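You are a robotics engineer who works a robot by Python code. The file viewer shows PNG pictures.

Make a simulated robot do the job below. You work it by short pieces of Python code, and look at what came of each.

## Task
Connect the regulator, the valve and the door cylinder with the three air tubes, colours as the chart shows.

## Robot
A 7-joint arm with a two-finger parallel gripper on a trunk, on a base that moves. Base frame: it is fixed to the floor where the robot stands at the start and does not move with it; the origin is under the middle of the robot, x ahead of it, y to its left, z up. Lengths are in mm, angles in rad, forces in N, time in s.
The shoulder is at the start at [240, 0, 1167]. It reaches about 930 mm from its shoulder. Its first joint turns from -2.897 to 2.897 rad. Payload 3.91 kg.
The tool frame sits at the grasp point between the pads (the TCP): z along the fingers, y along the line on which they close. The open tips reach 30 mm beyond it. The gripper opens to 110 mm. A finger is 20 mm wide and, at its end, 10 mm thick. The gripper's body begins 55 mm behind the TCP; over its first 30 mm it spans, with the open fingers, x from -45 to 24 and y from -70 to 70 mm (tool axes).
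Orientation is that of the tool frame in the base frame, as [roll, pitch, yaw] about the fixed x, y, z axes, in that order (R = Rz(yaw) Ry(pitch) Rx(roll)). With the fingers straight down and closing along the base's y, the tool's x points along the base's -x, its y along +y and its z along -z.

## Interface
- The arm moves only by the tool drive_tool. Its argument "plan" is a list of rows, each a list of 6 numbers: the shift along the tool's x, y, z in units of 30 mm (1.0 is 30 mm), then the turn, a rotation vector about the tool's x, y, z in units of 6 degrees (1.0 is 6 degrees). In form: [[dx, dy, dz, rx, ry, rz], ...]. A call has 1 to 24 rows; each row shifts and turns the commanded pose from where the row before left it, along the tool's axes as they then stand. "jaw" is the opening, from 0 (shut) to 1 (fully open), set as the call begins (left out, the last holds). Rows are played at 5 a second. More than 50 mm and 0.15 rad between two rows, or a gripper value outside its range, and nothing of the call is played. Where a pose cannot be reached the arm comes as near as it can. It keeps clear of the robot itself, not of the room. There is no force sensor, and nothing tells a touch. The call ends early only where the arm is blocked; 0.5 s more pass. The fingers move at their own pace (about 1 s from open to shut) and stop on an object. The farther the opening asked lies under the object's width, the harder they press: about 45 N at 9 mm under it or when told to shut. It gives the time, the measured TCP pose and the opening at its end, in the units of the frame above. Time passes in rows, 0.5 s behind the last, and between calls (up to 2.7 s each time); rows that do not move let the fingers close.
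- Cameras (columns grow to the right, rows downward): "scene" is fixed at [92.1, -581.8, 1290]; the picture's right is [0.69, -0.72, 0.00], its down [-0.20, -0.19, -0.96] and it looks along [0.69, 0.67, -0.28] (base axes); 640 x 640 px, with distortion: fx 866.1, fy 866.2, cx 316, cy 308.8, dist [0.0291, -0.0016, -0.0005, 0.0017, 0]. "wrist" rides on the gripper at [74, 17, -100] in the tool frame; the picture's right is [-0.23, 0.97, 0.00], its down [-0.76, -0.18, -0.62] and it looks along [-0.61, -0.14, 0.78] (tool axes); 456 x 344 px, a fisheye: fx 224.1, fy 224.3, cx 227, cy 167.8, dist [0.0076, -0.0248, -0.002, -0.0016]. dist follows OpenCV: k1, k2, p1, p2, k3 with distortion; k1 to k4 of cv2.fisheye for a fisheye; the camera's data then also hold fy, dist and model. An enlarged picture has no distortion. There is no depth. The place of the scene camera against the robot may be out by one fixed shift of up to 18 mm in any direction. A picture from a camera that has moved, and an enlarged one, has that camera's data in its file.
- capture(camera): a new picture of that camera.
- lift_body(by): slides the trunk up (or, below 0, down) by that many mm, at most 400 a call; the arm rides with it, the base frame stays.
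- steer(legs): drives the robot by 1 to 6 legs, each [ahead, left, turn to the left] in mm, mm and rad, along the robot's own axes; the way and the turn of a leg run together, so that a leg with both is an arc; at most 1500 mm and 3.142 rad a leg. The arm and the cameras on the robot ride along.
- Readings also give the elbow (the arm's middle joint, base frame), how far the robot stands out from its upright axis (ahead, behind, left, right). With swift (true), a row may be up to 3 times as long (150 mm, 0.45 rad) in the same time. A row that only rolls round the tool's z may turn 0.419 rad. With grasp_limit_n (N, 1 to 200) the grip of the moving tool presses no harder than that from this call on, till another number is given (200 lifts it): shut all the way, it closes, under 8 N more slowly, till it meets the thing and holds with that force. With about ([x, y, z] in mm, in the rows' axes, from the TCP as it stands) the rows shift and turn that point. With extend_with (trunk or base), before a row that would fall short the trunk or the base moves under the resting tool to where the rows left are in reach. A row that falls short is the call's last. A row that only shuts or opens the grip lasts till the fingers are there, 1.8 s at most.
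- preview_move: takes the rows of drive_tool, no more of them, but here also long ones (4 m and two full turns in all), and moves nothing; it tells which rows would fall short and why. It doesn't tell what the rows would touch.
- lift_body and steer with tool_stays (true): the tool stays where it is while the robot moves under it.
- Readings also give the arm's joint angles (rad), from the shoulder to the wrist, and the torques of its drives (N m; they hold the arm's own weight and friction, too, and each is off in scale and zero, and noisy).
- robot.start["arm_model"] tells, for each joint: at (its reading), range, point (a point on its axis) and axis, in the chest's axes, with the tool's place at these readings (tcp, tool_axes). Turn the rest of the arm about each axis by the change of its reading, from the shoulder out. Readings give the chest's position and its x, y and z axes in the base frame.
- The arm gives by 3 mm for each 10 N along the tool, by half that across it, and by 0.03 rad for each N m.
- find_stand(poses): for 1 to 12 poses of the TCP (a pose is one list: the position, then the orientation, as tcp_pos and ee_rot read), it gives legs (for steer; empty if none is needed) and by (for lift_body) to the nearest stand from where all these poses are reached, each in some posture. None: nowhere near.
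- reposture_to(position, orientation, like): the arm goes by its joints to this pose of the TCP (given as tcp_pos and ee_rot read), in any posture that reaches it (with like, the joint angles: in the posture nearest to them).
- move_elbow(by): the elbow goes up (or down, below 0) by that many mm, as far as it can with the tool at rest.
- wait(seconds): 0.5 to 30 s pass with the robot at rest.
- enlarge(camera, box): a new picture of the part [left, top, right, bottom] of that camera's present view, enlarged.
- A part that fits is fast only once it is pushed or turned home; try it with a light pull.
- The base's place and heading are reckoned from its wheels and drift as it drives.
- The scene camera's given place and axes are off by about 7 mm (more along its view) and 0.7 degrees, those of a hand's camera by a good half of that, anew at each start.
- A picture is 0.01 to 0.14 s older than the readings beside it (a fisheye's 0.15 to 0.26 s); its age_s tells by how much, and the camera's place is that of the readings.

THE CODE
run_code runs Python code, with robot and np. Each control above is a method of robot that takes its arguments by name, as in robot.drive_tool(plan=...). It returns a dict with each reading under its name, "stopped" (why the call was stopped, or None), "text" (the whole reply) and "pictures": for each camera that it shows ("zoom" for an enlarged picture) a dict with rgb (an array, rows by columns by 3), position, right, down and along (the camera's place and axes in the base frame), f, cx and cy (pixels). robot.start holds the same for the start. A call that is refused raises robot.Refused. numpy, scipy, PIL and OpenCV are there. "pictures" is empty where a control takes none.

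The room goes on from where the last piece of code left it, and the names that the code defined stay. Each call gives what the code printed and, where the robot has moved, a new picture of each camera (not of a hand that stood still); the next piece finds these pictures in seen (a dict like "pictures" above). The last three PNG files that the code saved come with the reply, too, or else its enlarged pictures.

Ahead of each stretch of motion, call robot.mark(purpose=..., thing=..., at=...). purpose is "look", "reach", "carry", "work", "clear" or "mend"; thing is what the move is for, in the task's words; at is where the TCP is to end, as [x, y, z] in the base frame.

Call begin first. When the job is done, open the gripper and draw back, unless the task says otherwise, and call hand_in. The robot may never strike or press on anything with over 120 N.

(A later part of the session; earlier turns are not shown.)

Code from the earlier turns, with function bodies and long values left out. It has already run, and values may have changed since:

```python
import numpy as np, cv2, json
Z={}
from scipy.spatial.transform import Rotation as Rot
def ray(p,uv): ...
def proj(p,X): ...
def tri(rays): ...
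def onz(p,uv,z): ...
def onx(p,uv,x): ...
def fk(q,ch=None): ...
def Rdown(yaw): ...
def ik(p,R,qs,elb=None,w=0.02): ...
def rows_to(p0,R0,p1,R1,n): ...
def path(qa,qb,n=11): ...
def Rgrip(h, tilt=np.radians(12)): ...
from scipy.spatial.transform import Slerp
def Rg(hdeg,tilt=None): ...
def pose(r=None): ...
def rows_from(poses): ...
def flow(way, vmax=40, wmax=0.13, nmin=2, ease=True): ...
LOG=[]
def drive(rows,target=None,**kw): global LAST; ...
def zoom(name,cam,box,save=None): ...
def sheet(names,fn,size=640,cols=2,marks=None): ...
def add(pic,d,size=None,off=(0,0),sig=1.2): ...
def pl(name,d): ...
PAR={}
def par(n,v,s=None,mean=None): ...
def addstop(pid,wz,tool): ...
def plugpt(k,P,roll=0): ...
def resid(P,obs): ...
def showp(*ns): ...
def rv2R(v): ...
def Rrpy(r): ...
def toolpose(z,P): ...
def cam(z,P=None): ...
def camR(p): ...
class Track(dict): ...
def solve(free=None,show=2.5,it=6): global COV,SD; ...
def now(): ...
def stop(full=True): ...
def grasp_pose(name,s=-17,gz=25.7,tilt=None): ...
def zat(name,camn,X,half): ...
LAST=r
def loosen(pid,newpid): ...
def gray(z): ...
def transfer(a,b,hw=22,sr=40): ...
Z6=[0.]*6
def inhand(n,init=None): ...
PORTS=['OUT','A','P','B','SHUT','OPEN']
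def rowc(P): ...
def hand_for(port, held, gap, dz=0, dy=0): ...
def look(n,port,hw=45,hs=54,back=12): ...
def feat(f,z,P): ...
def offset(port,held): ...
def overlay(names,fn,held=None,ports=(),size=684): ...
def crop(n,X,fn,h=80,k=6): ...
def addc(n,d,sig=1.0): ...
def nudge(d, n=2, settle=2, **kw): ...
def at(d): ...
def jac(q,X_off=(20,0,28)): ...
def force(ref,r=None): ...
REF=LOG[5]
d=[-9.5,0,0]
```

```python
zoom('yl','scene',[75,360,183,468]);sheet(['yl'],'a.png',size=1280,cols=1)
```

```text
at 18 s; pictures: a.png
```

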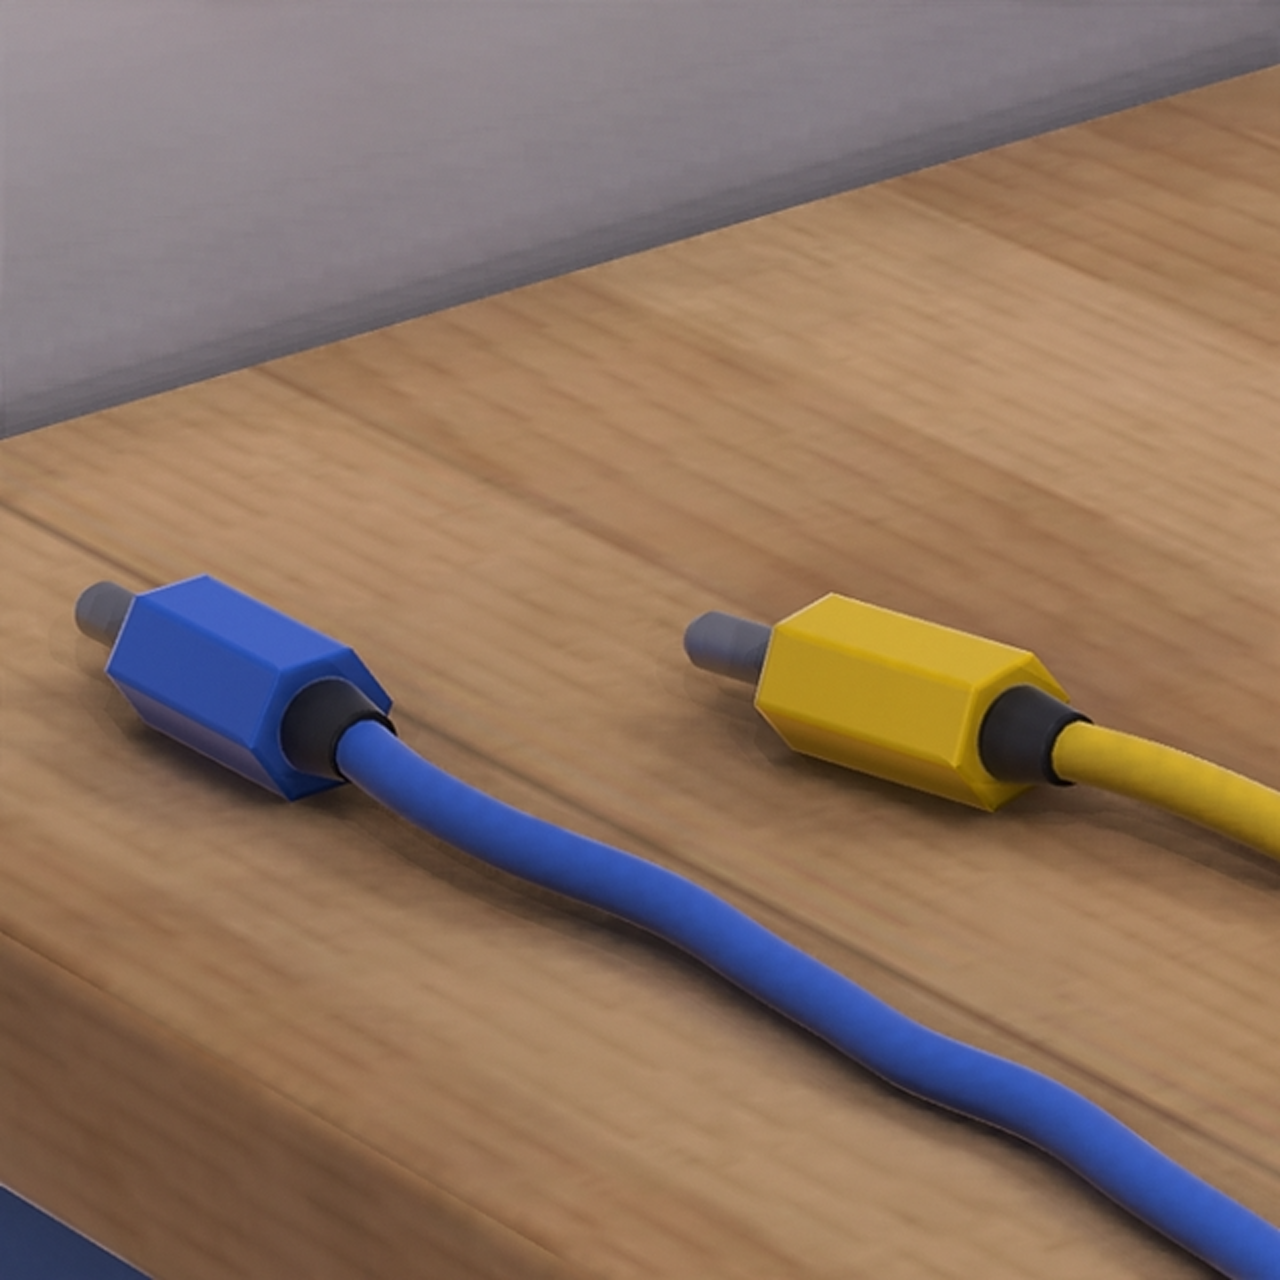

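```python
par('yL',[630,250,0,1.75,0],[80,80,.3,1,.01]);par('bL',[574,270,0,1.55,0],[80,80,.3,1,.01])
add('yl',pl('yL',dict(f2=(833,594),f1=(773,627),f0=(755,704),f5=(795,751),b2=(1032,654),b1=(976,686),b0=(955,764),b5=(991,811),b3=(1071,700),tip=(700,640))),1280,sig=1.5)
add('yl',pl('bL',dict(f2=(206,575),f1=(135,597),f0=(105,671),f5=(145,722),b2=(352,648),b1=(279,672),b0=(248,746),b5=(291,802),b3=(394,707),tip=(93,607))),1280,sig=1.5)
solve();showp('yL','bL','bench','dims')
c=cam('yl');print('bench left edge',onz(c,(0,219),879.8),onz(c,(639,33),879.8))
g=grasp_pose('yL',s=-19,gz=25.4);print(g[0],np.degrees(PAR['yL'][3]),'camera',g[0]+g[1]@[80,19,-104])
```

```text
rms 0.67 last step 0.0007
  big g2d rR:tip [3.12  0.276]
  big g2i rR:b3 [-4.847 -0.64 ]
  big yl yL:f5 [-3.81   0.572]
yL [620.568 223.558  -0.021   1.723   0.009] +- [0.916 1.42  0.299 0.008 0.006]
bL [581.53  276.851   0.004   1.533   0.   ] +- [0.965 1.621 0.299 0.007 0.006]
bench [886.707] +- [0.573]
dims [ 7.937 27.853 15.908] +- [0.036 0.103 0.075]
bench left edge [609.584 356.963 879.8  ] [775.643 348.943 879.8  ]
[624.107 200.416 911.721] 98.69508898223411 camera [ 633.708  263.316 1028.033]
at 18 s; pictures: none, as the robot has not moved
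```

```python
def release(thing,jaw=0.27):
    robot.mark(purpose='clear',thing=thing,at=[float(x) for x in now()[0]])
    t,R=now()
    r=drive([Z6],jaw=jaw)
    assert r['gripper_width']>22,'not open'
    stop();return now()
def reach(name,thing,s=-19,gz=25.4,up=1.0,via=None,zt=985):
    t,R=now();g=grasp_pose(name,s=s,gz=gz);g=(g[0]+[0,0,up],g[1])
    sl=Slerp([0,1],Rot.from_matrix([R,g[1]]))
    w1=(t+[-5,0,24],R)
    mid=(np.r_[(t[:2]+g[0][:2])/2,zt+5],sl(0.5).as_matrix() if via is None else via)
    w2=(g[0]+[0,0,38],g[1])
    rows=flow([(t,R),w1,mid,w2,(g[0]+[0,0,14],g[1]),g],vmax=36,wmax=0.135)+[Z6]*2
    pv=robot.preview_move(plan=rows[:24])['text'];print(len(rows),pv)
    assert 'every row is in reach' in pv
    robot.mark(purpose='reach',thing=thing,at=[float(x) for x in g[0]])
    drive(rows,g);stop()
def lookp(n,name):
    X=feat(name+':base',None,PAR);v=PAR[name];X=X-6*np.array([np.cos(v[3]),np.sin(v[3]),0])
    zat(n+'a','wrist',X,45);zat(n+'b','scene',X+[0,0,25],54);sheet([n+'a',n+'b'],'a.png',size=684)
release('yellow air tube at SHUT')
reach('yL','yellow air tube, left plug')
lookp('j1','yL')
```

```text
tcp [799.7 -40.2 949.6] rot [-3.141, -0.17, -0.028] w 29.5 elbow [452.1, 142.1, 1154.5] q [-1.045, 1.534, 1.581, 1.66, 1.703, 1.422, -0.597] 
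 tau [1.13, 19.04, -8.97, -0.75, 0.0, -0.11, 0.07] chest [140.4, -151.4, 1170.8] t 18.6
stop 11 camera-derived minus read [-0.088 -0.372  0.069] [-0.197 -0.103 -0.093]
19 every row is in reach
tcp [627.3 199.7 913.4] rot [-3.135, -0.18, 1.713] w 29.5 elbow [277.2, 206.4, 1146.4] q [-1.571, 1.518, 1.663, 1.78, 1.806, 1.564, -1.943] 
 tau [0.13, 18.23, -8.88, -0.18, 0.19, 0.06, 0.02] chest [140.2, -151.4, 1168.7] t 22.5
 off target [ 3.193 -0.716  0.679] [ 0.255  0.414 -0.481]
stop 12 camera-derived minus read [ 0.876 -0.575  1.501] [-0.04  -0.111  0.157]
at 23 s; pictures: scene, wrist, a.png
```

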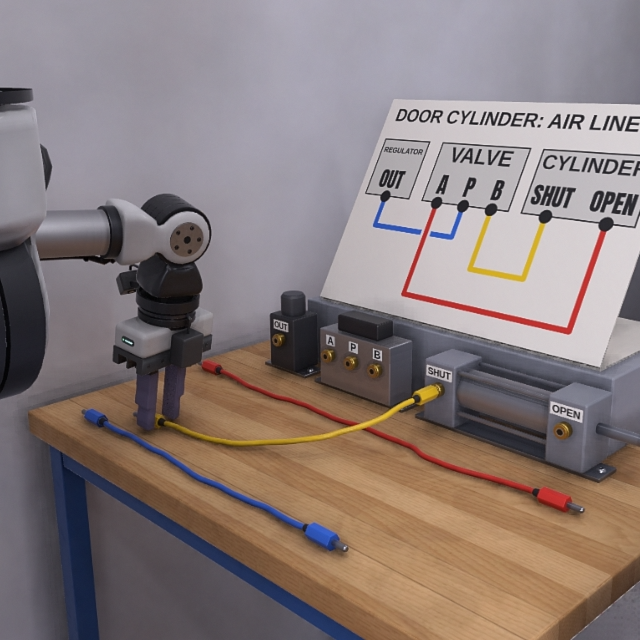

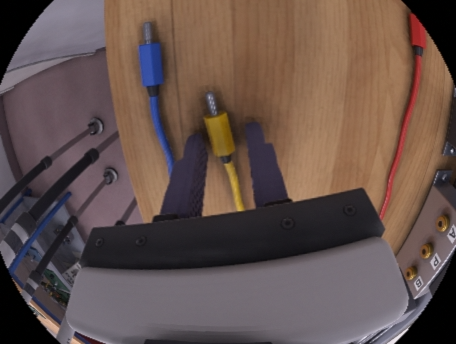

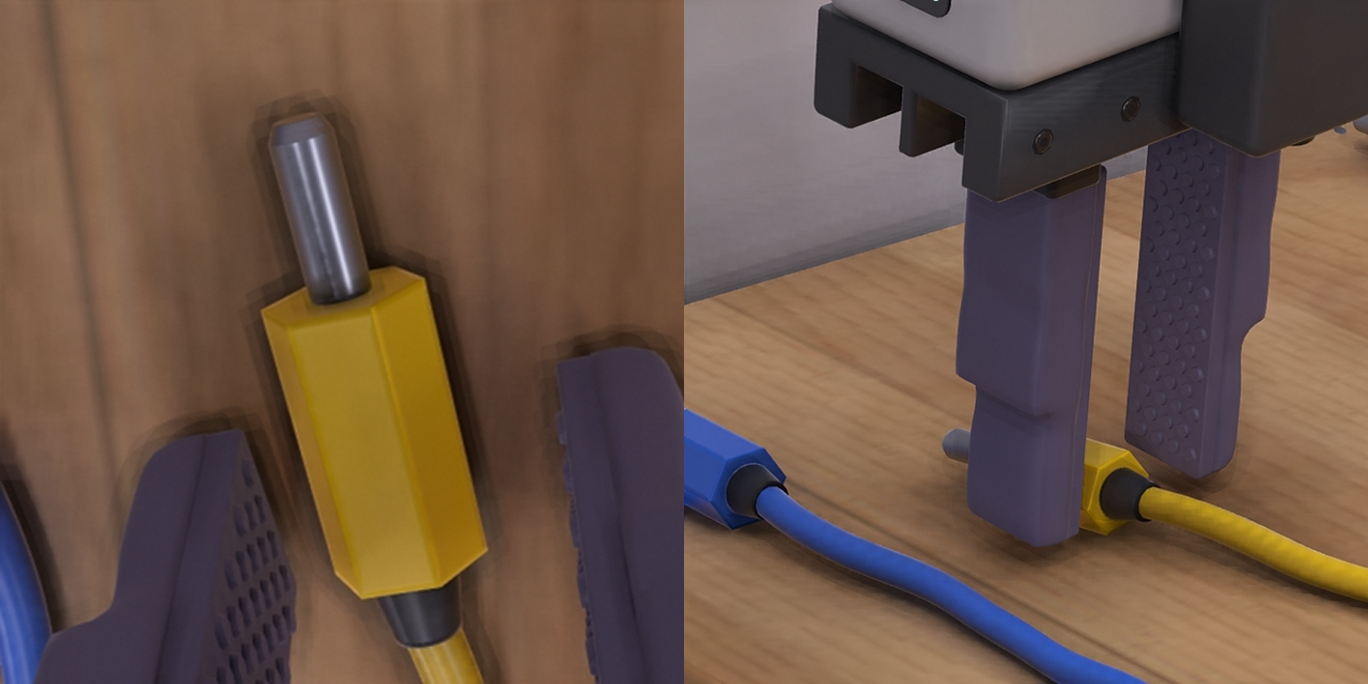

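```python
zoom('j1c','wrist',[110,18,194,102]);zoom('j1d','wrist',[390,212,456,288])
sheet(['j1c','j1d'],'a.png',size=684);print(Z['j1d']['rgb'].shape)
```

```text
(456, 456, 3)
at 23 s; pictures: a.png
```

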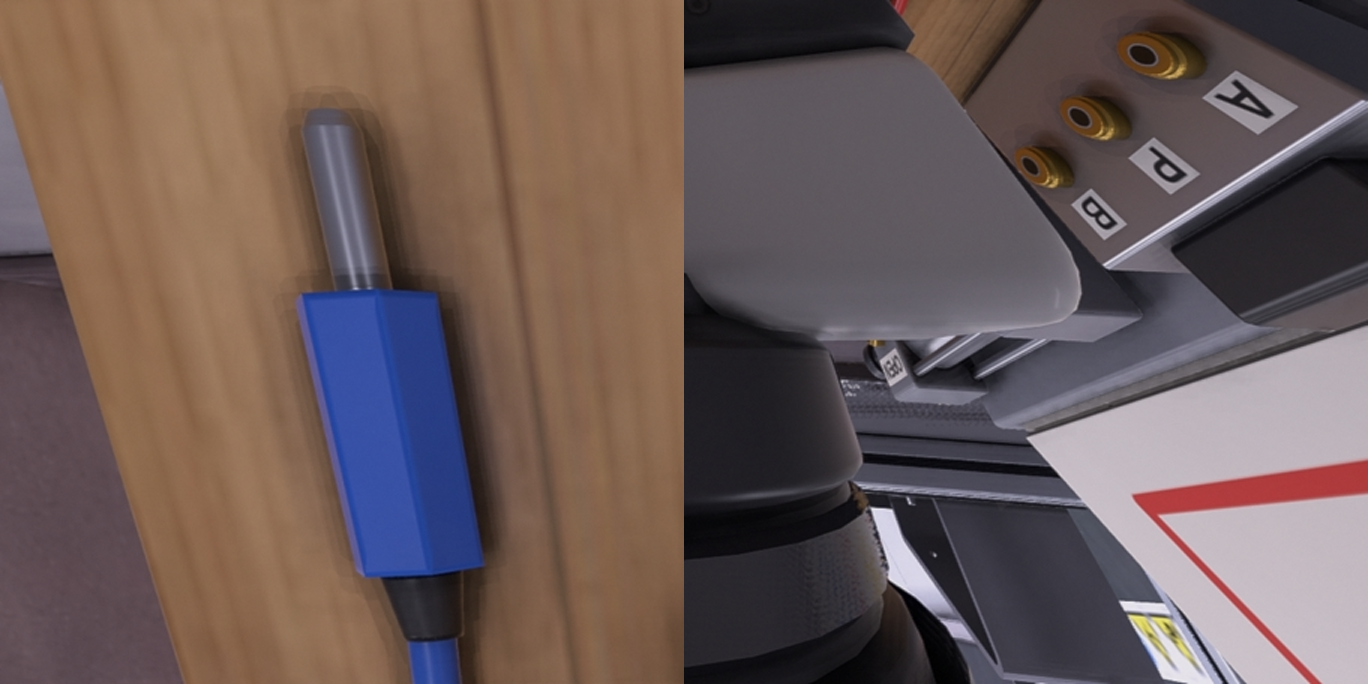

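```python
add('j1a',pl('yL',dict(f0=(262,310),f1=(287,325),f2=(373,309),f3=(425,277),f4=(392,267),b0=(336,575),b1=(361,599),b2=(442,588),b3=(488,549),tip=(296,119))),684,sig=1.5)
add('j1c',pl('bL',dict(f1=(303,294),f2=(378,291),f3=(437,294),b1=(365,576),b2=(435,573),b3=(484,566),tip=(328,112))),684,sig=2)
add('j1d',dict(A=(1142,54),P=(1079,116),B=(1031,166)),684,(684,0))
add('j1b',{'T:r-a':(1043,141),'T:r-b':(1131,108)},684,(684,0))
solve();showp('sc','he','yL','bL','bench','row',*PORTS,'st12')
def gcheck(name,s=-19,gz=25.4):
    t,R=now();g=grasp_pose(name,s=s,gz=gz)
    print('plug base in tool',R.T@(feat(name+':base',None,PAR)-t),'tip corner over bench',(t+R@[-10,0,30])[2]-(PAR['bench'][0]-6.9),'shift',g[0]-t,'turn',np.degrees(Rot.from_matrix(g[1]@R.T).as_rotvec()))
    return g
g=gcheck('yL')
```

```text
rms 0.69 last step 0.0008
  big g2d rR:tip [3.037 0.237]
  big g2i rR:b3 [-4.861 -0.654]
sc [-13.655  -1.307  -4.752   0.012   0.006  -0.006] +- [1.398 1.193 1.012 0.001 0.001 0.001]
he [ 6.622  2.146 -4.659 -0.003 -0.002 -0.001] +- [0.256 0.152 0.48  0.001 0.001 0.001]
yL [621.001 223.942  -0.035   1.716   0.009] +- [0.454 0.519 0.204 0.004 0.005]
bL [581.914 277.416  -0.07    1.534  -0.001] +- [0.528 0.617 0.217 0.005 0.005]
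bench [886.491] +- [0.521]
row [830.699 927.26   -0.043] +- [0.467 0.549 0.003]
OUT [840.407 226.65  927.218] +- [0.678 0.805 0.614]
A [836.228 131.3   927.233] +- [0.522 0.551 0.581]
P [834.599  91.388 927.193] +- [0.499 0.514 0.581]
B [832.972  51.571 927.166] +- [0.421 0.43  0.572]
SHUT [828.77  -42.693 927.293] +- [0.342 0.313 0.528]
OPEN [ 822.121 -202.506  927.455] +- [0.542 0.459 0.538]
st12 [ 0.105 -0.051  0.709  0.001  0.002  0.003] +- [0.43  0.486 0.304 0.002 0.001 0.002]
plug base in tool [19.799 -2.946 32.513] tip corner over bench 3.960481877301163 shift [-3.446  1.418 -3.354] turn [-0.292 -0.449 -0.13 ]
at 23 s; pictures: none, as the robot has not moved
```

```python
def grip(g,thing):
    t,R=now()
    robot.mark(purpose='reach',thing=thing,at=[float(x) for x in g[0]])
    if np.linalg.norm(g[0]-t)>1.0: drive(flow([(t,R),g],vmax=10,nmin=1,ease=False),g)
    drive([Z6],jaw=0.0);drive([Z6]) if LAST['gripper_width']>15.5 else None
    stop()
grip(g,'yellow air tube, left plug')
lookp('j2','yL')
```

```text
tcp [622.7 201.6 911.9] rot [3.137, -0.177, 1.718] w 29.5 elbow [268.6, 209.3, 1141.1] q [-1.592, 1.499, 1.658, 1.794, 1.827, 1.56, -1.937] 
 tau [0.62, 17.22, -8.58, -0.5, 0.2, 0.05, 0.07] chest [140.3, -151.3, 1168.7] t 23.1
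 off target [-1.697  0.821  0.394] [ 0.178 -0.236  0.046]
tcp [622.7 201.6 911.9] rot [3.137, -0.177, 1.718] w 14.5 elbow [268.6, 209.3, 1141.1] q [-1.592, 1.499, 1.658, 1.794, 1.826, 1.56, -1.937] 
 tau [0.7, 17.3, -8.58, -0.34, 0.18, 0.03, 0.02] chest [140.2, -151.4, 1168.7] t 23.9
stop 14 camera-derived minus read [-0.378 -1.058 -0.995] [-0.057 -0.058 -0.029]
at 24 s; pictures: scene, wrist, a.png
```

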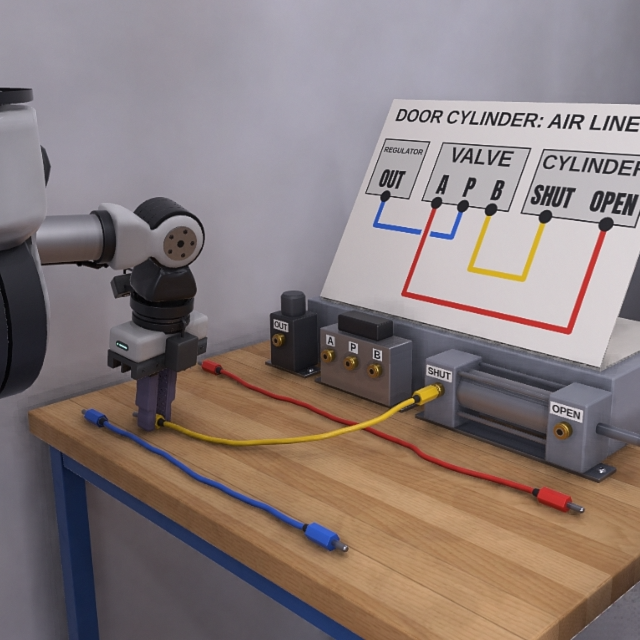

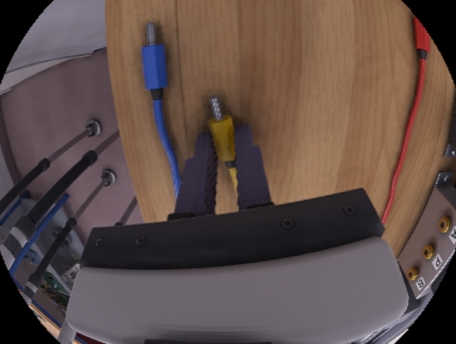

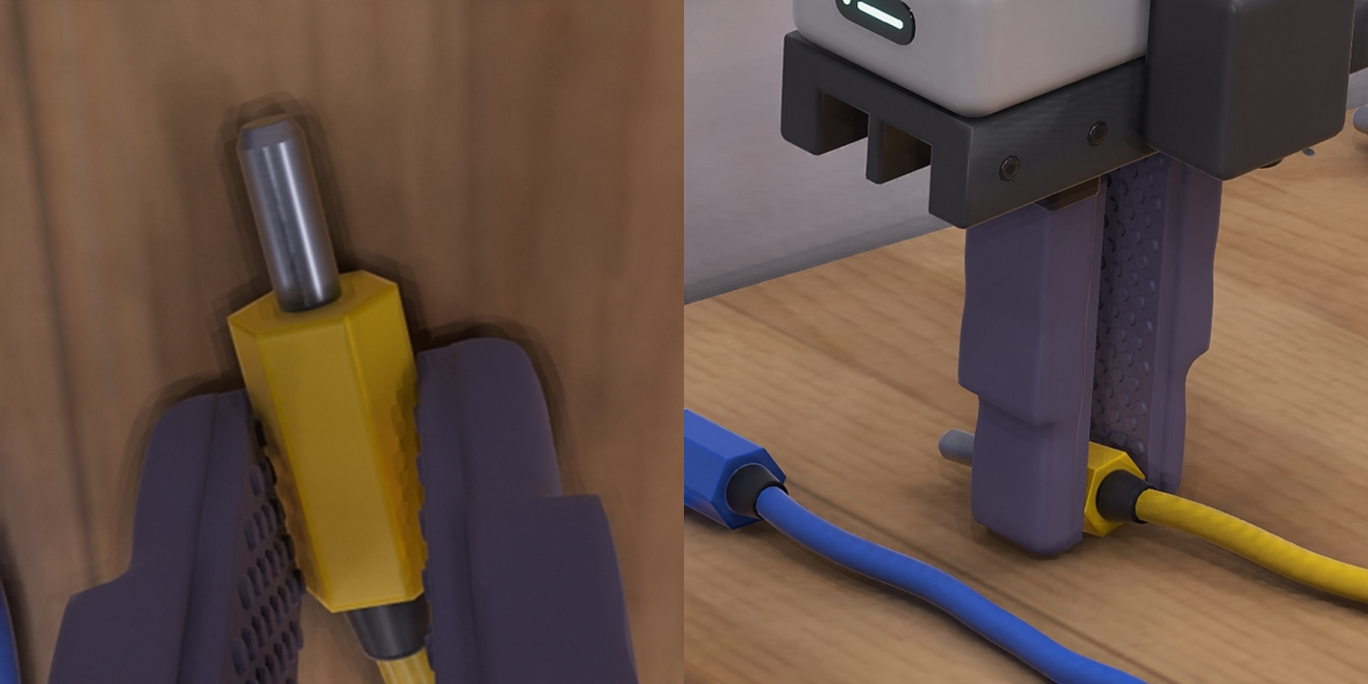

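```python
inhand('yK')
add('j2a',pl('yK',dict(f0=(227,318),f1=(256,336),f2=(345,319),f3=(397,283),f4=(361,270),b1=(331,611),b2=(414,600),tip=(264,120))),684,sig=1.5)
add('j2b',{'yK:tip':(949,444),'yK:b2':(1125,451),'yK:b1':(1098,467),'yK:b5':(1104,537),'T:r-a':(1009,167),'T:r-b':(1097,132)},684,(684,0),sig=1.5)
solve();showp('yK')
def carry(port,held,thing,gap=6,vias=None):
    tgt=hand_for(port,held,gap);t,R=now();h0=np.degrees(np.arctan2(R[1,0],R[0,0]));h1=np.degrees(PAR['row'][2])
    way=[(t,R),(t+[3,0,26]+0.04*np.r_[(tgt[0]-t)[:2],0],Rg(h0+0.05*(h1-h0)))]
    if vias: way+=vias
    way+=[(tgt[0]+[-24,0,3],Rg(h1+0.10*(h0-h1))),tgt]
    rows=flow(way,vmax=28,wmax=0.13)+[Z6]*2
    pv=robot.preview_move(plan=rows[:24])['text'];print(len(rows),pv)
    assert 'every row is in reach' in pv
    robot.mark(purpose='carry',thing=thing,at=[float(x) for x in tgt[0]])
    drive(rows,tgt);stop()
carry('B','yK','yellow air tube to port B',vias=[(np.array([705,115,960.]),Rg(48))])
look('k1','B',hw=38,back=10);crop('k1b',PAR['B']-[3,0,0],'b.png')
```

```text
rms 0.69 last step 0.0013
  big g2d rR:tip [3.001 0.183]
  big g2i rR:b3 [-4.821 -0.66 ]
yK [17.958 -0.111 28.05  -0.065 -0.178 -0.006] +- [0.178 0.109 0.493 0.014 0.007 0.005]
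18 every row is in reach
tcp [788.7  53.2 952.5] rot [3.139, -0.176, -0.046] w 14.5 elbow [409.6, 168.3, 1156.7] q [-1.185, 1.543, 1.573, 1.593, 1.66, 1.405, -0.37] 
 tau [0.42, 18.36, -9.05, -0.22, 0.08, -0.29, -0.04] chest [140.4, -151.1, 1166.3] t 27.6
 off target [ 0.373 -0.396  0.969] [-0.142  0.095  0.077]
stop 15 camera-derived minus read [ 0.019 -0.908 -0.498] [-0.167 -0.091 -0.158]
at 28 s; pictures: scene, wrist, a.png, b.png
```

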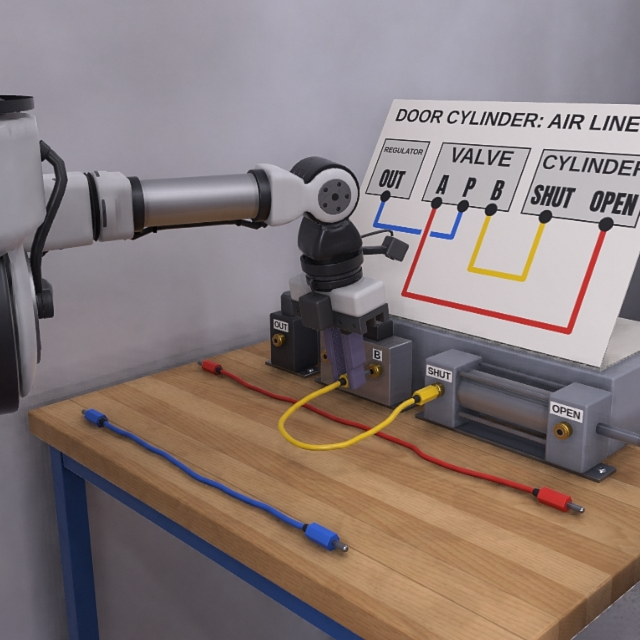

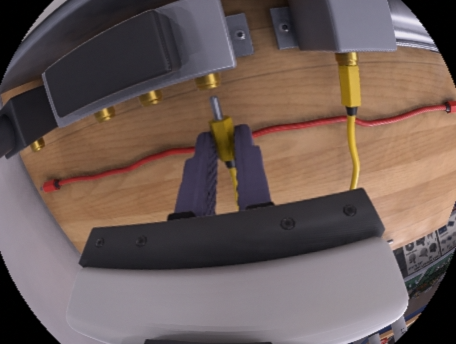

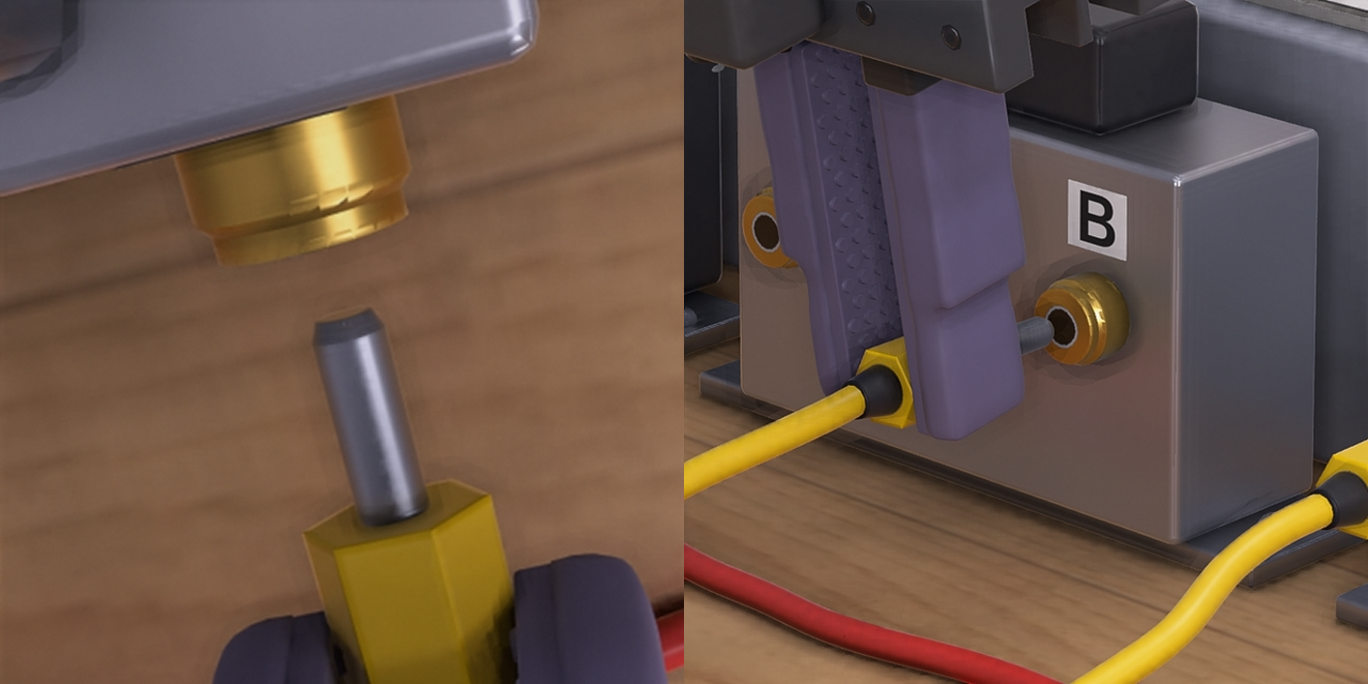

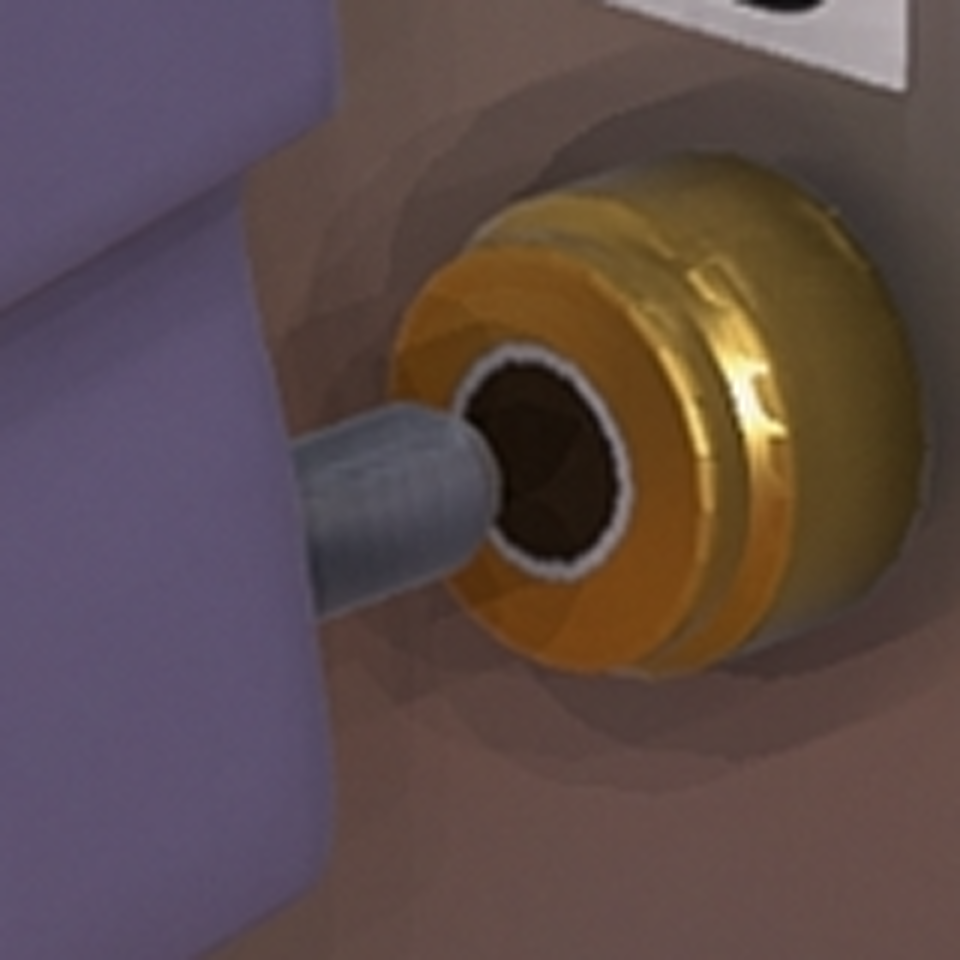

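```python
inhand('yK2',PAR['yK'].copy())
addc('k1b',{'yK2:tip':(452,477),'B':(542,461)})
add('k1b',{'T:r+a':(951,37),'T:r+b':(865,12)},684,(684,0))
add('k1b',{'yK2:b1':(864,350),'yK2:b2':(896,354),'yK2:b4':(903,429)},684,(684,0),sig=2.5)
add('k1a',{'B':(314,240),'yK2:tip':(344,314),'yK2:f0':(303,533),'yK2:f1':(336,551),'yK2:f2':(434,532),'yK2:f3':(490,494),'yK2:f4':(451,479)},684,sig=1.5)
solve();showp('yK','yK2','B','st15')
o=offset('B','yK2')
zat('k1c','wrist',PAR['SHUT']+[-12,0,0],32);sheet(['k1c'],'a.png',size=684,cols=1)
```

```text
rms 0.68 last step 0.0005
  big g2i rR:b3 [-4.828 -0.658]
yK [17.949 -0.111 28.065 -0.065 -0.178 -0.006] +- [0.177 0.109 0.49  0.014 0.007 0.005]
yK2 [17.963 -0.156 28.043 -0.065 -0.173 -0.009] +- [0.165 0.111 0.487 0.015 0.008 0.007]
B [832.961  51.719 927.036] +- [0.353 0.326 0.521]
st15 [ 0.024 -0.144  0.427 -0.     0.    -0.   ] +- [0.32  0.307 0.297 0.002 0.002 0.002]
tip - mouth (along,left,up) [-5.625 -1.012  1.242]  axis yaw,pitch-up deg [0.163 0.2  ]
at 28 s; pictures: a.png
```

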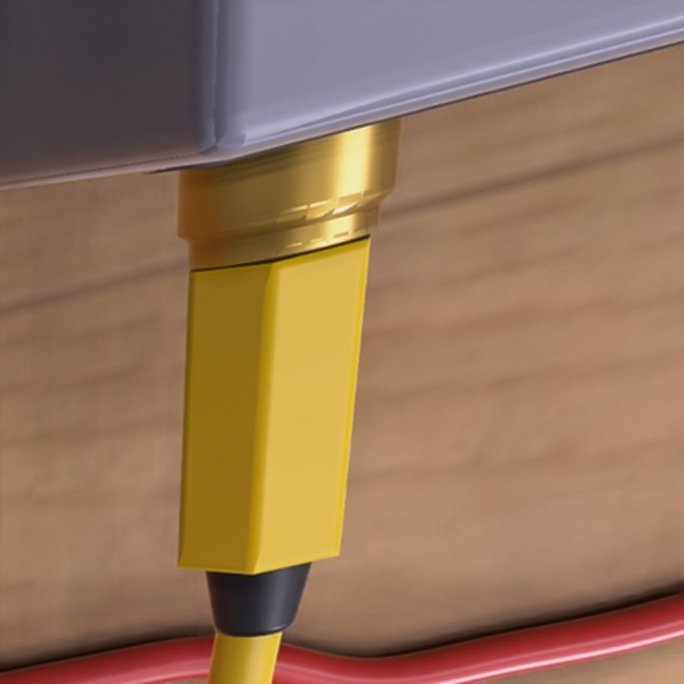

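```python
d=[4.7,1.0,-1.24]
robot.mark(purpose='work',thing='push the yellow air tube into port B',at=at(d))
nudge(d,n=1);REF=LAST
look('k2','B',hw=38,back=8);crop('k2b',PAR['B'],'b.png')
```

```text
tcp [793.   54.3 952.6] rot [3.139, -0.176, -0.045] w 14.5 elbow [411.8, 168.6, 1155.9] q [-1.176, 1.543, 1.573, 1.573, 1.658, 1.403, -0.361] 
 tau [0.7, 18.56, -8.97, -0.94, -0.04, -0.31, 0.04] chest [140.4, -151.2, 1166.3] t 28.4
 off target [-0.471  0.898  1.162] [0.09  0.018 0.14 ]
stop 16 camera-derived minus read [ 0.436 -1.46  -0.249] [-0.057 -0.079 -0.039]
at 28 s; pictures: scene, wrist, a.png, b.png
```

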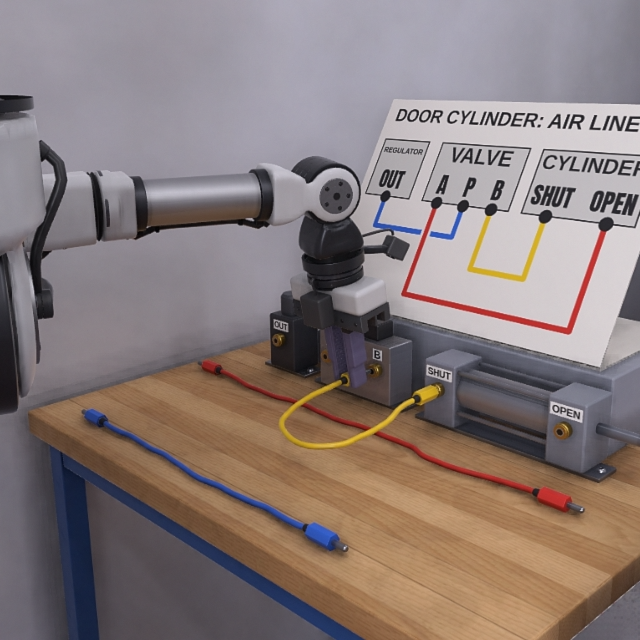

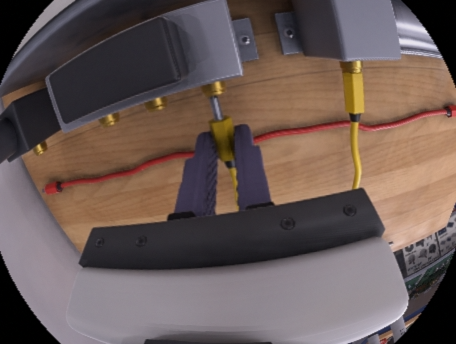

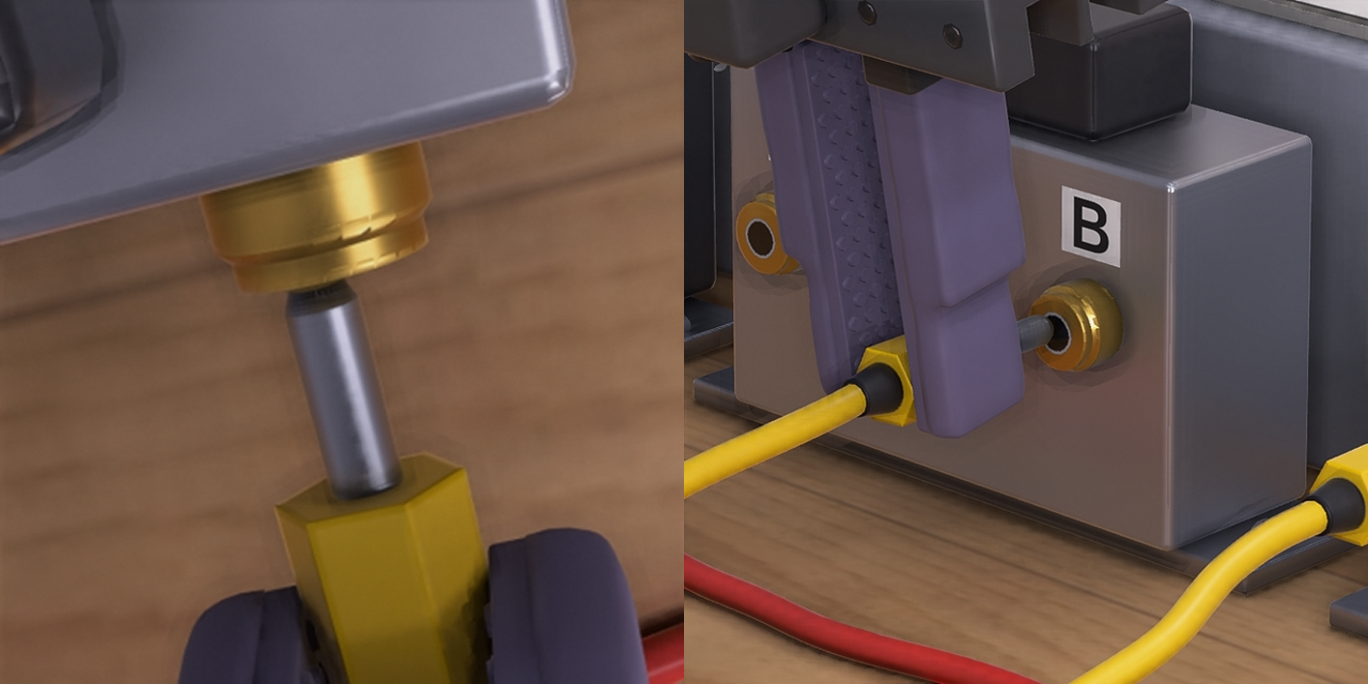

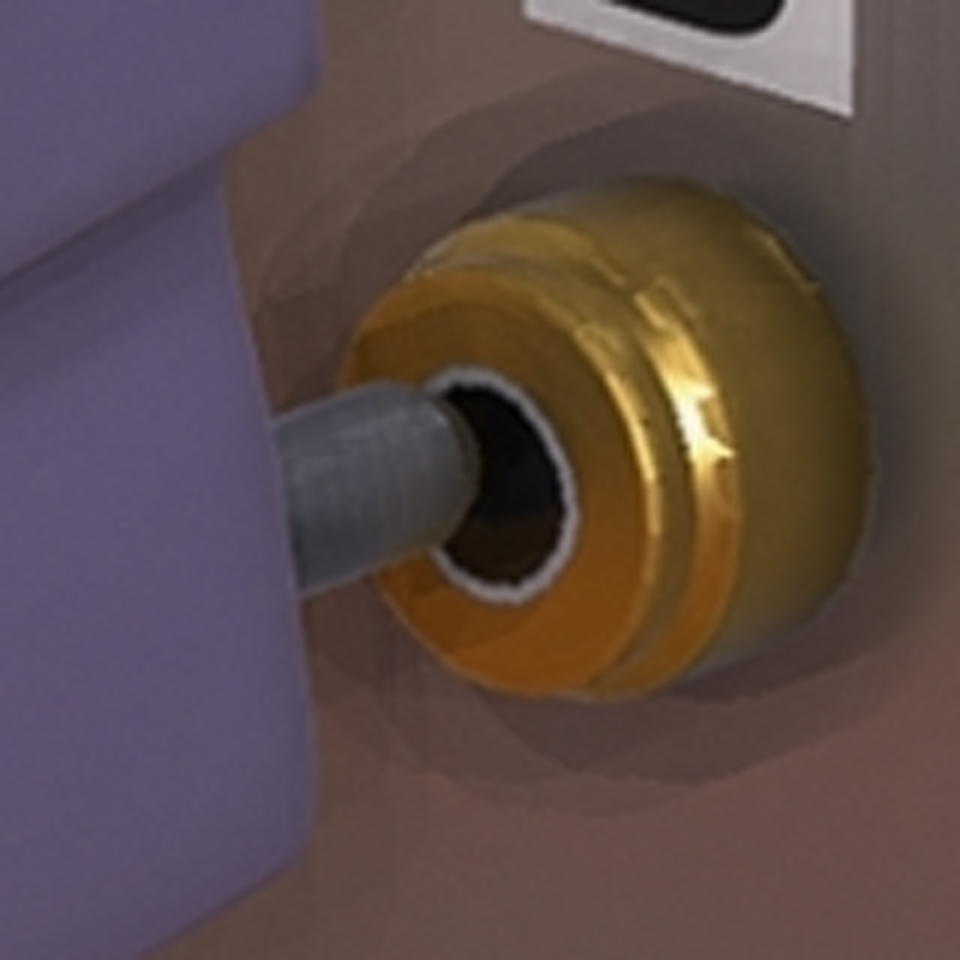

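```python
addc('k2b',{'yK2:tip':(432,457),'B':(488,486)})
add('k2b',{'T:r+a':(952,35),'T:r+b':(867,12)},684,(684,0))
add('k2a',{'B':(335,268),'yK2:tip':(317,287),'yK2:f0':(275,505),'yK2:f1':(308,524),'yK2:f2':(407,504),'yK2:f3':(464,467),'yK2:f4':(424,452)},684,sig=1.5)
solve();showp('yK2','B','st15','st16')
o=offset('B','yK2')
```

```text
rms 0.67 last step 0.0003
  big g2i rR:b3 [-4.846 -0.658]
yK2 [17.926 -0.199 28.178 -0.062 -0.173 -0.008] +- [0.14  0.094 0.459 0.011 0.007 0.006]
B [832.781  51.493 927.079] +- [0.315 0.288 0.503]
st15 [-0.109 -0.405  0.534  0.     0.     0.   ] +- [0.29  0.28  0.267 0.002 0.002 0.002]
st16 [ 0.155  1.113  0.023 -0.001 -0.    -0.001] +- [0.293 0.283 0.269 0.002 0.002 0.002]
tip - mouth (along,left,up) [-0.922  1.593  0.898]  axis yaw,pitch-up deg [0.216 0.215]
at 28 s; pictures: none, as the robot has not moved
```

```python
d=[0.6,-1.4,-0.7]
nudge(d,n=1)
look('k3','B',hw=38,back=8);crop('k3b',PAR['B'],'b.png')
```

```text
tcp [793.   54.1 951.4] rot [3.139, -0.176, -0.045] w 14.5 elbow [414.2, 166.5, 1155.2] q [-1.175, 1.541, 1.574, 1.576, 1.66, 1.401, -0.363] 
 tau [0.66, 19.07, -9.07, -0.81, -0.02, -0.21, 0.02] chest [140.4, -151.1, 1166.3] t 29.1
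 off target [-0.914  0.841 -0.399] [0.08  0.052 0.057]
stop 17 camera-derived minus read [-0.172 -1.635 -1.326] [-0.144 -0.024 -0.033]
at 29 s; pictures: scene, wrist, a.png, b.png
```

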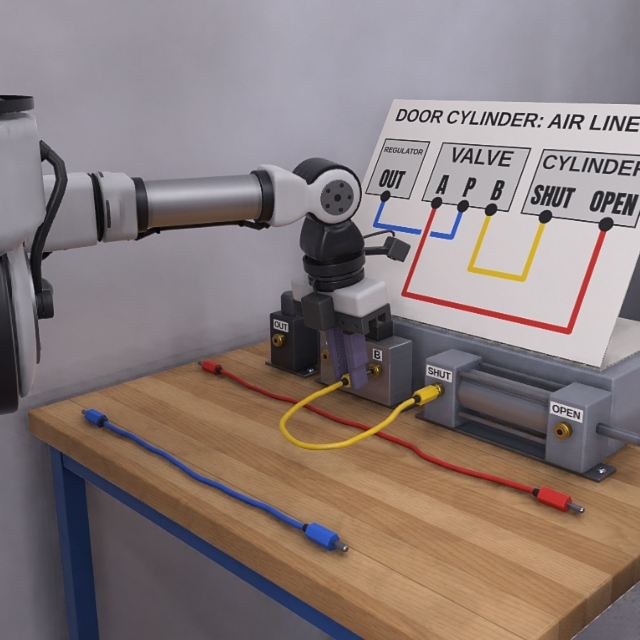

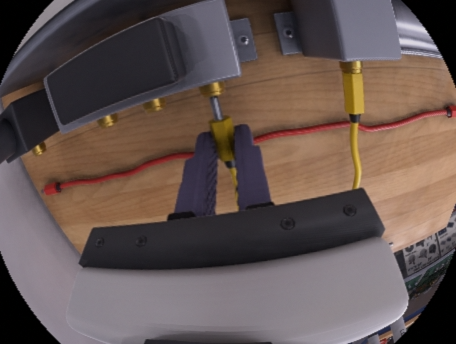

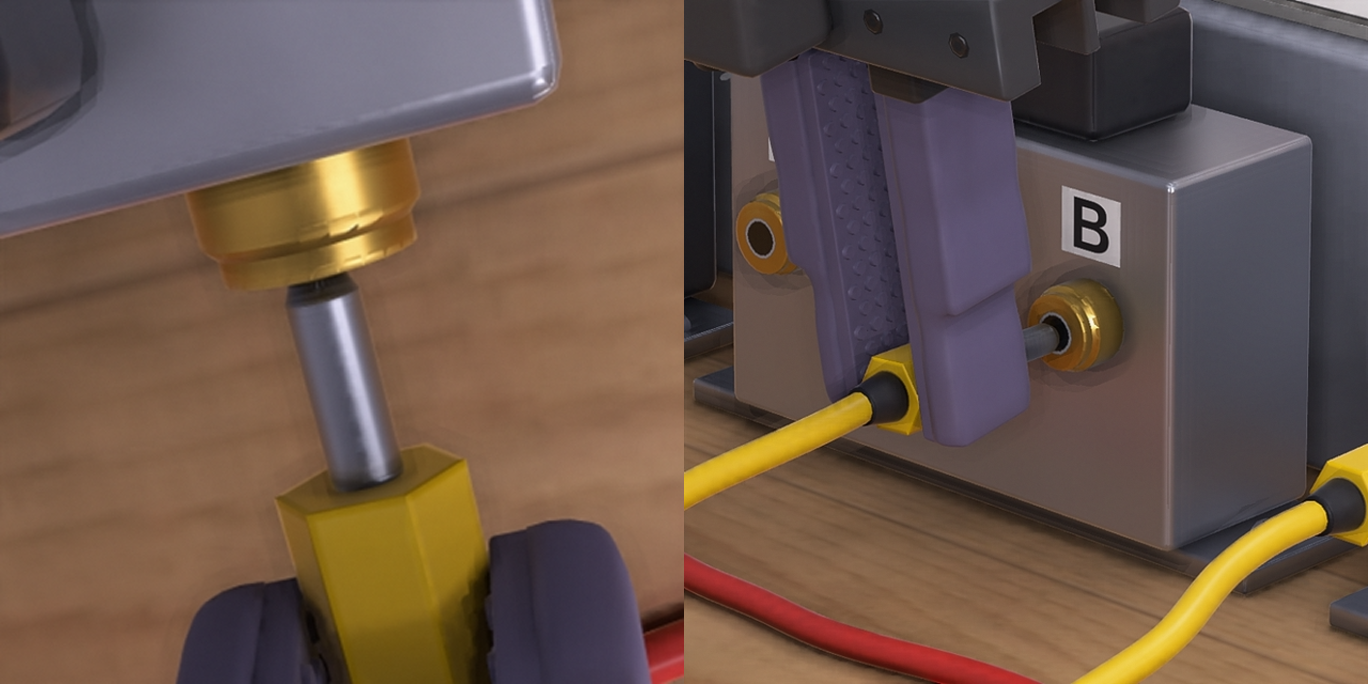

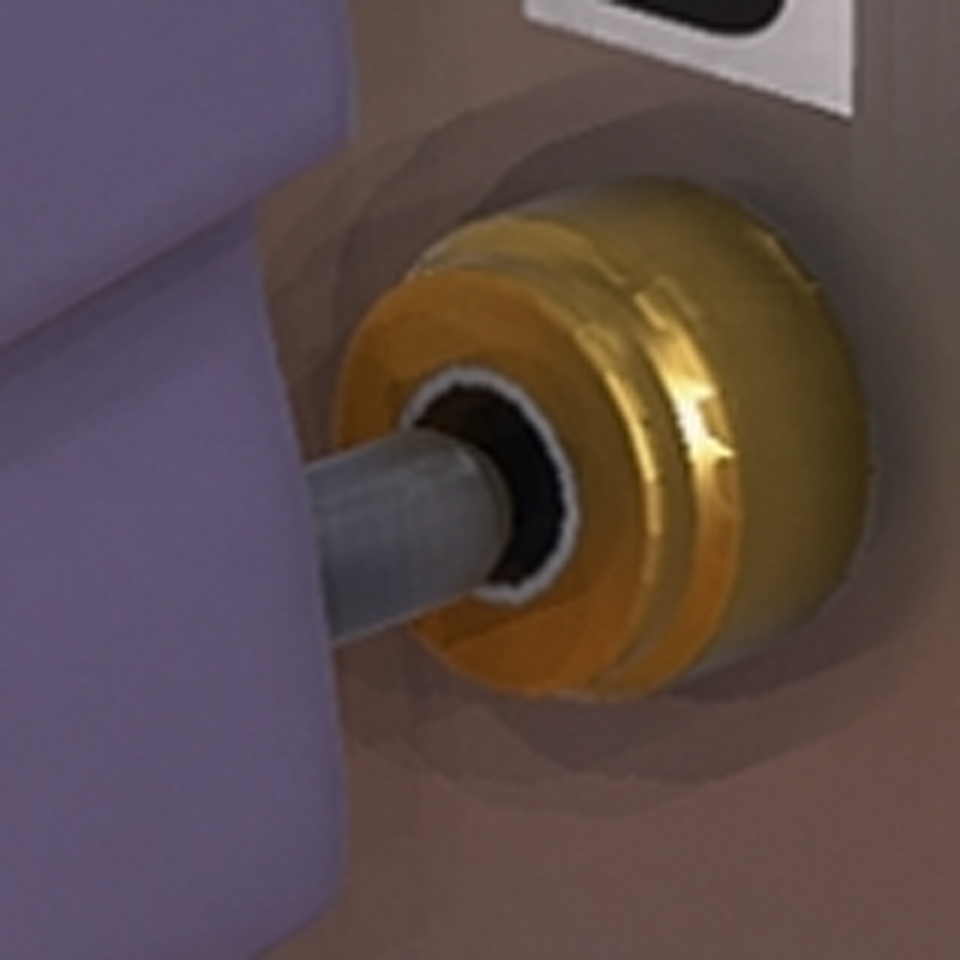

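```python
REF=LAST
d=[23,-0.4,0.4]
robot.mark(purpose='work',thing='push the yellow air tube home in port B',at=at([17,0,0]))
nudge(d,n=7);print('F',force(REF))
look('k4','B',hw=38,back=8)
```

```text
tcp [811.3  52.  951.6] rot [3.136, -0.164, -0.05] w 14.5 elbow [432.5, 155.5, 1157.4] q [-1.117, 1.543, 1.573, 1.489, 1.646, 1.412, -0.332] 
 tau [2.93, 20.62, -11.0, -2.88, 1.61, -2.72, 0.01] chest [139.1, -152.0, 1166.6] t 31.0
 off target [-4.577  0.085  0.463] [-0.065  0.707 -0.299]
stop 18 camera-derived minus read [-2.383  0.425  0.884] [-0.053 -0.068  0.127]
F [13.305  2.707 -1.359]
at 31 s; pictures: scene, wrist, a.png
```

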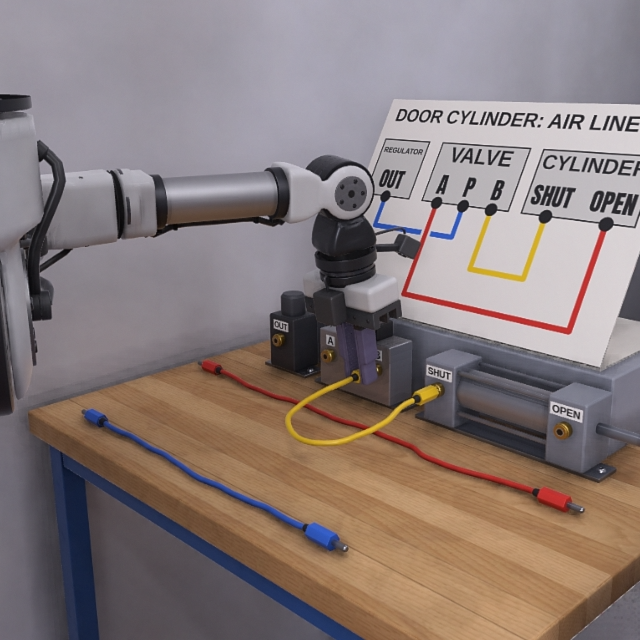

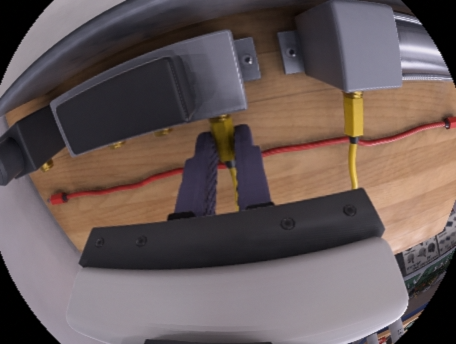

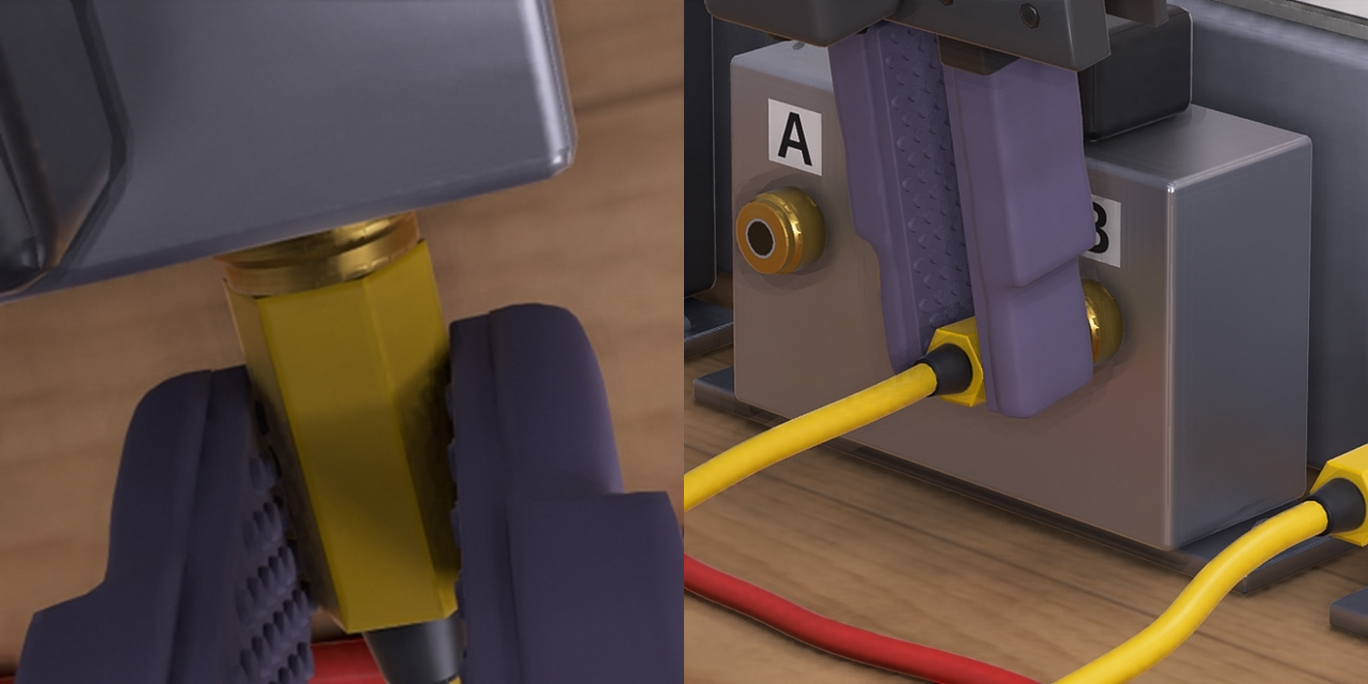

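```python
robot.mark(purpose='work',thing='light pull on the yellow air tube at port B',at=at([-1,0,0]))
nudge([-10,0,0],n=2);print('F',force(REF))
look('k5','B',hw=38,back=8)
zoom('rr','scene',[500,440,608,548]);overlay(['rr'],'b.png','rR',size=960)
```

```text
tcp [809.2  53.  951. ] rot [3.135, -0.187, -0.048] w 14.5 elbow [426.2, 158.7, 1156.8] q [-1.14, 1.539, 1.571, 1.522, 1.66, 1.391, -0.344] 
 tau [-2.13, 19.28, -7.03, -0.31, -0.66, 1.88, -0.06] chest [141.1, -151.1, 1166.0] t 31.9
 off target [ 9.083  0.366 -1.042] [-0.093 -1.279  0.041]
stop 19 camera-derived minus read [ 0.743 -0.782  0.633] [-0.008 -0.045 -0.018]
F [-10.019   0.65    1.006]
at 32 s; pictures: scene, wrist, a.png, b.png
```

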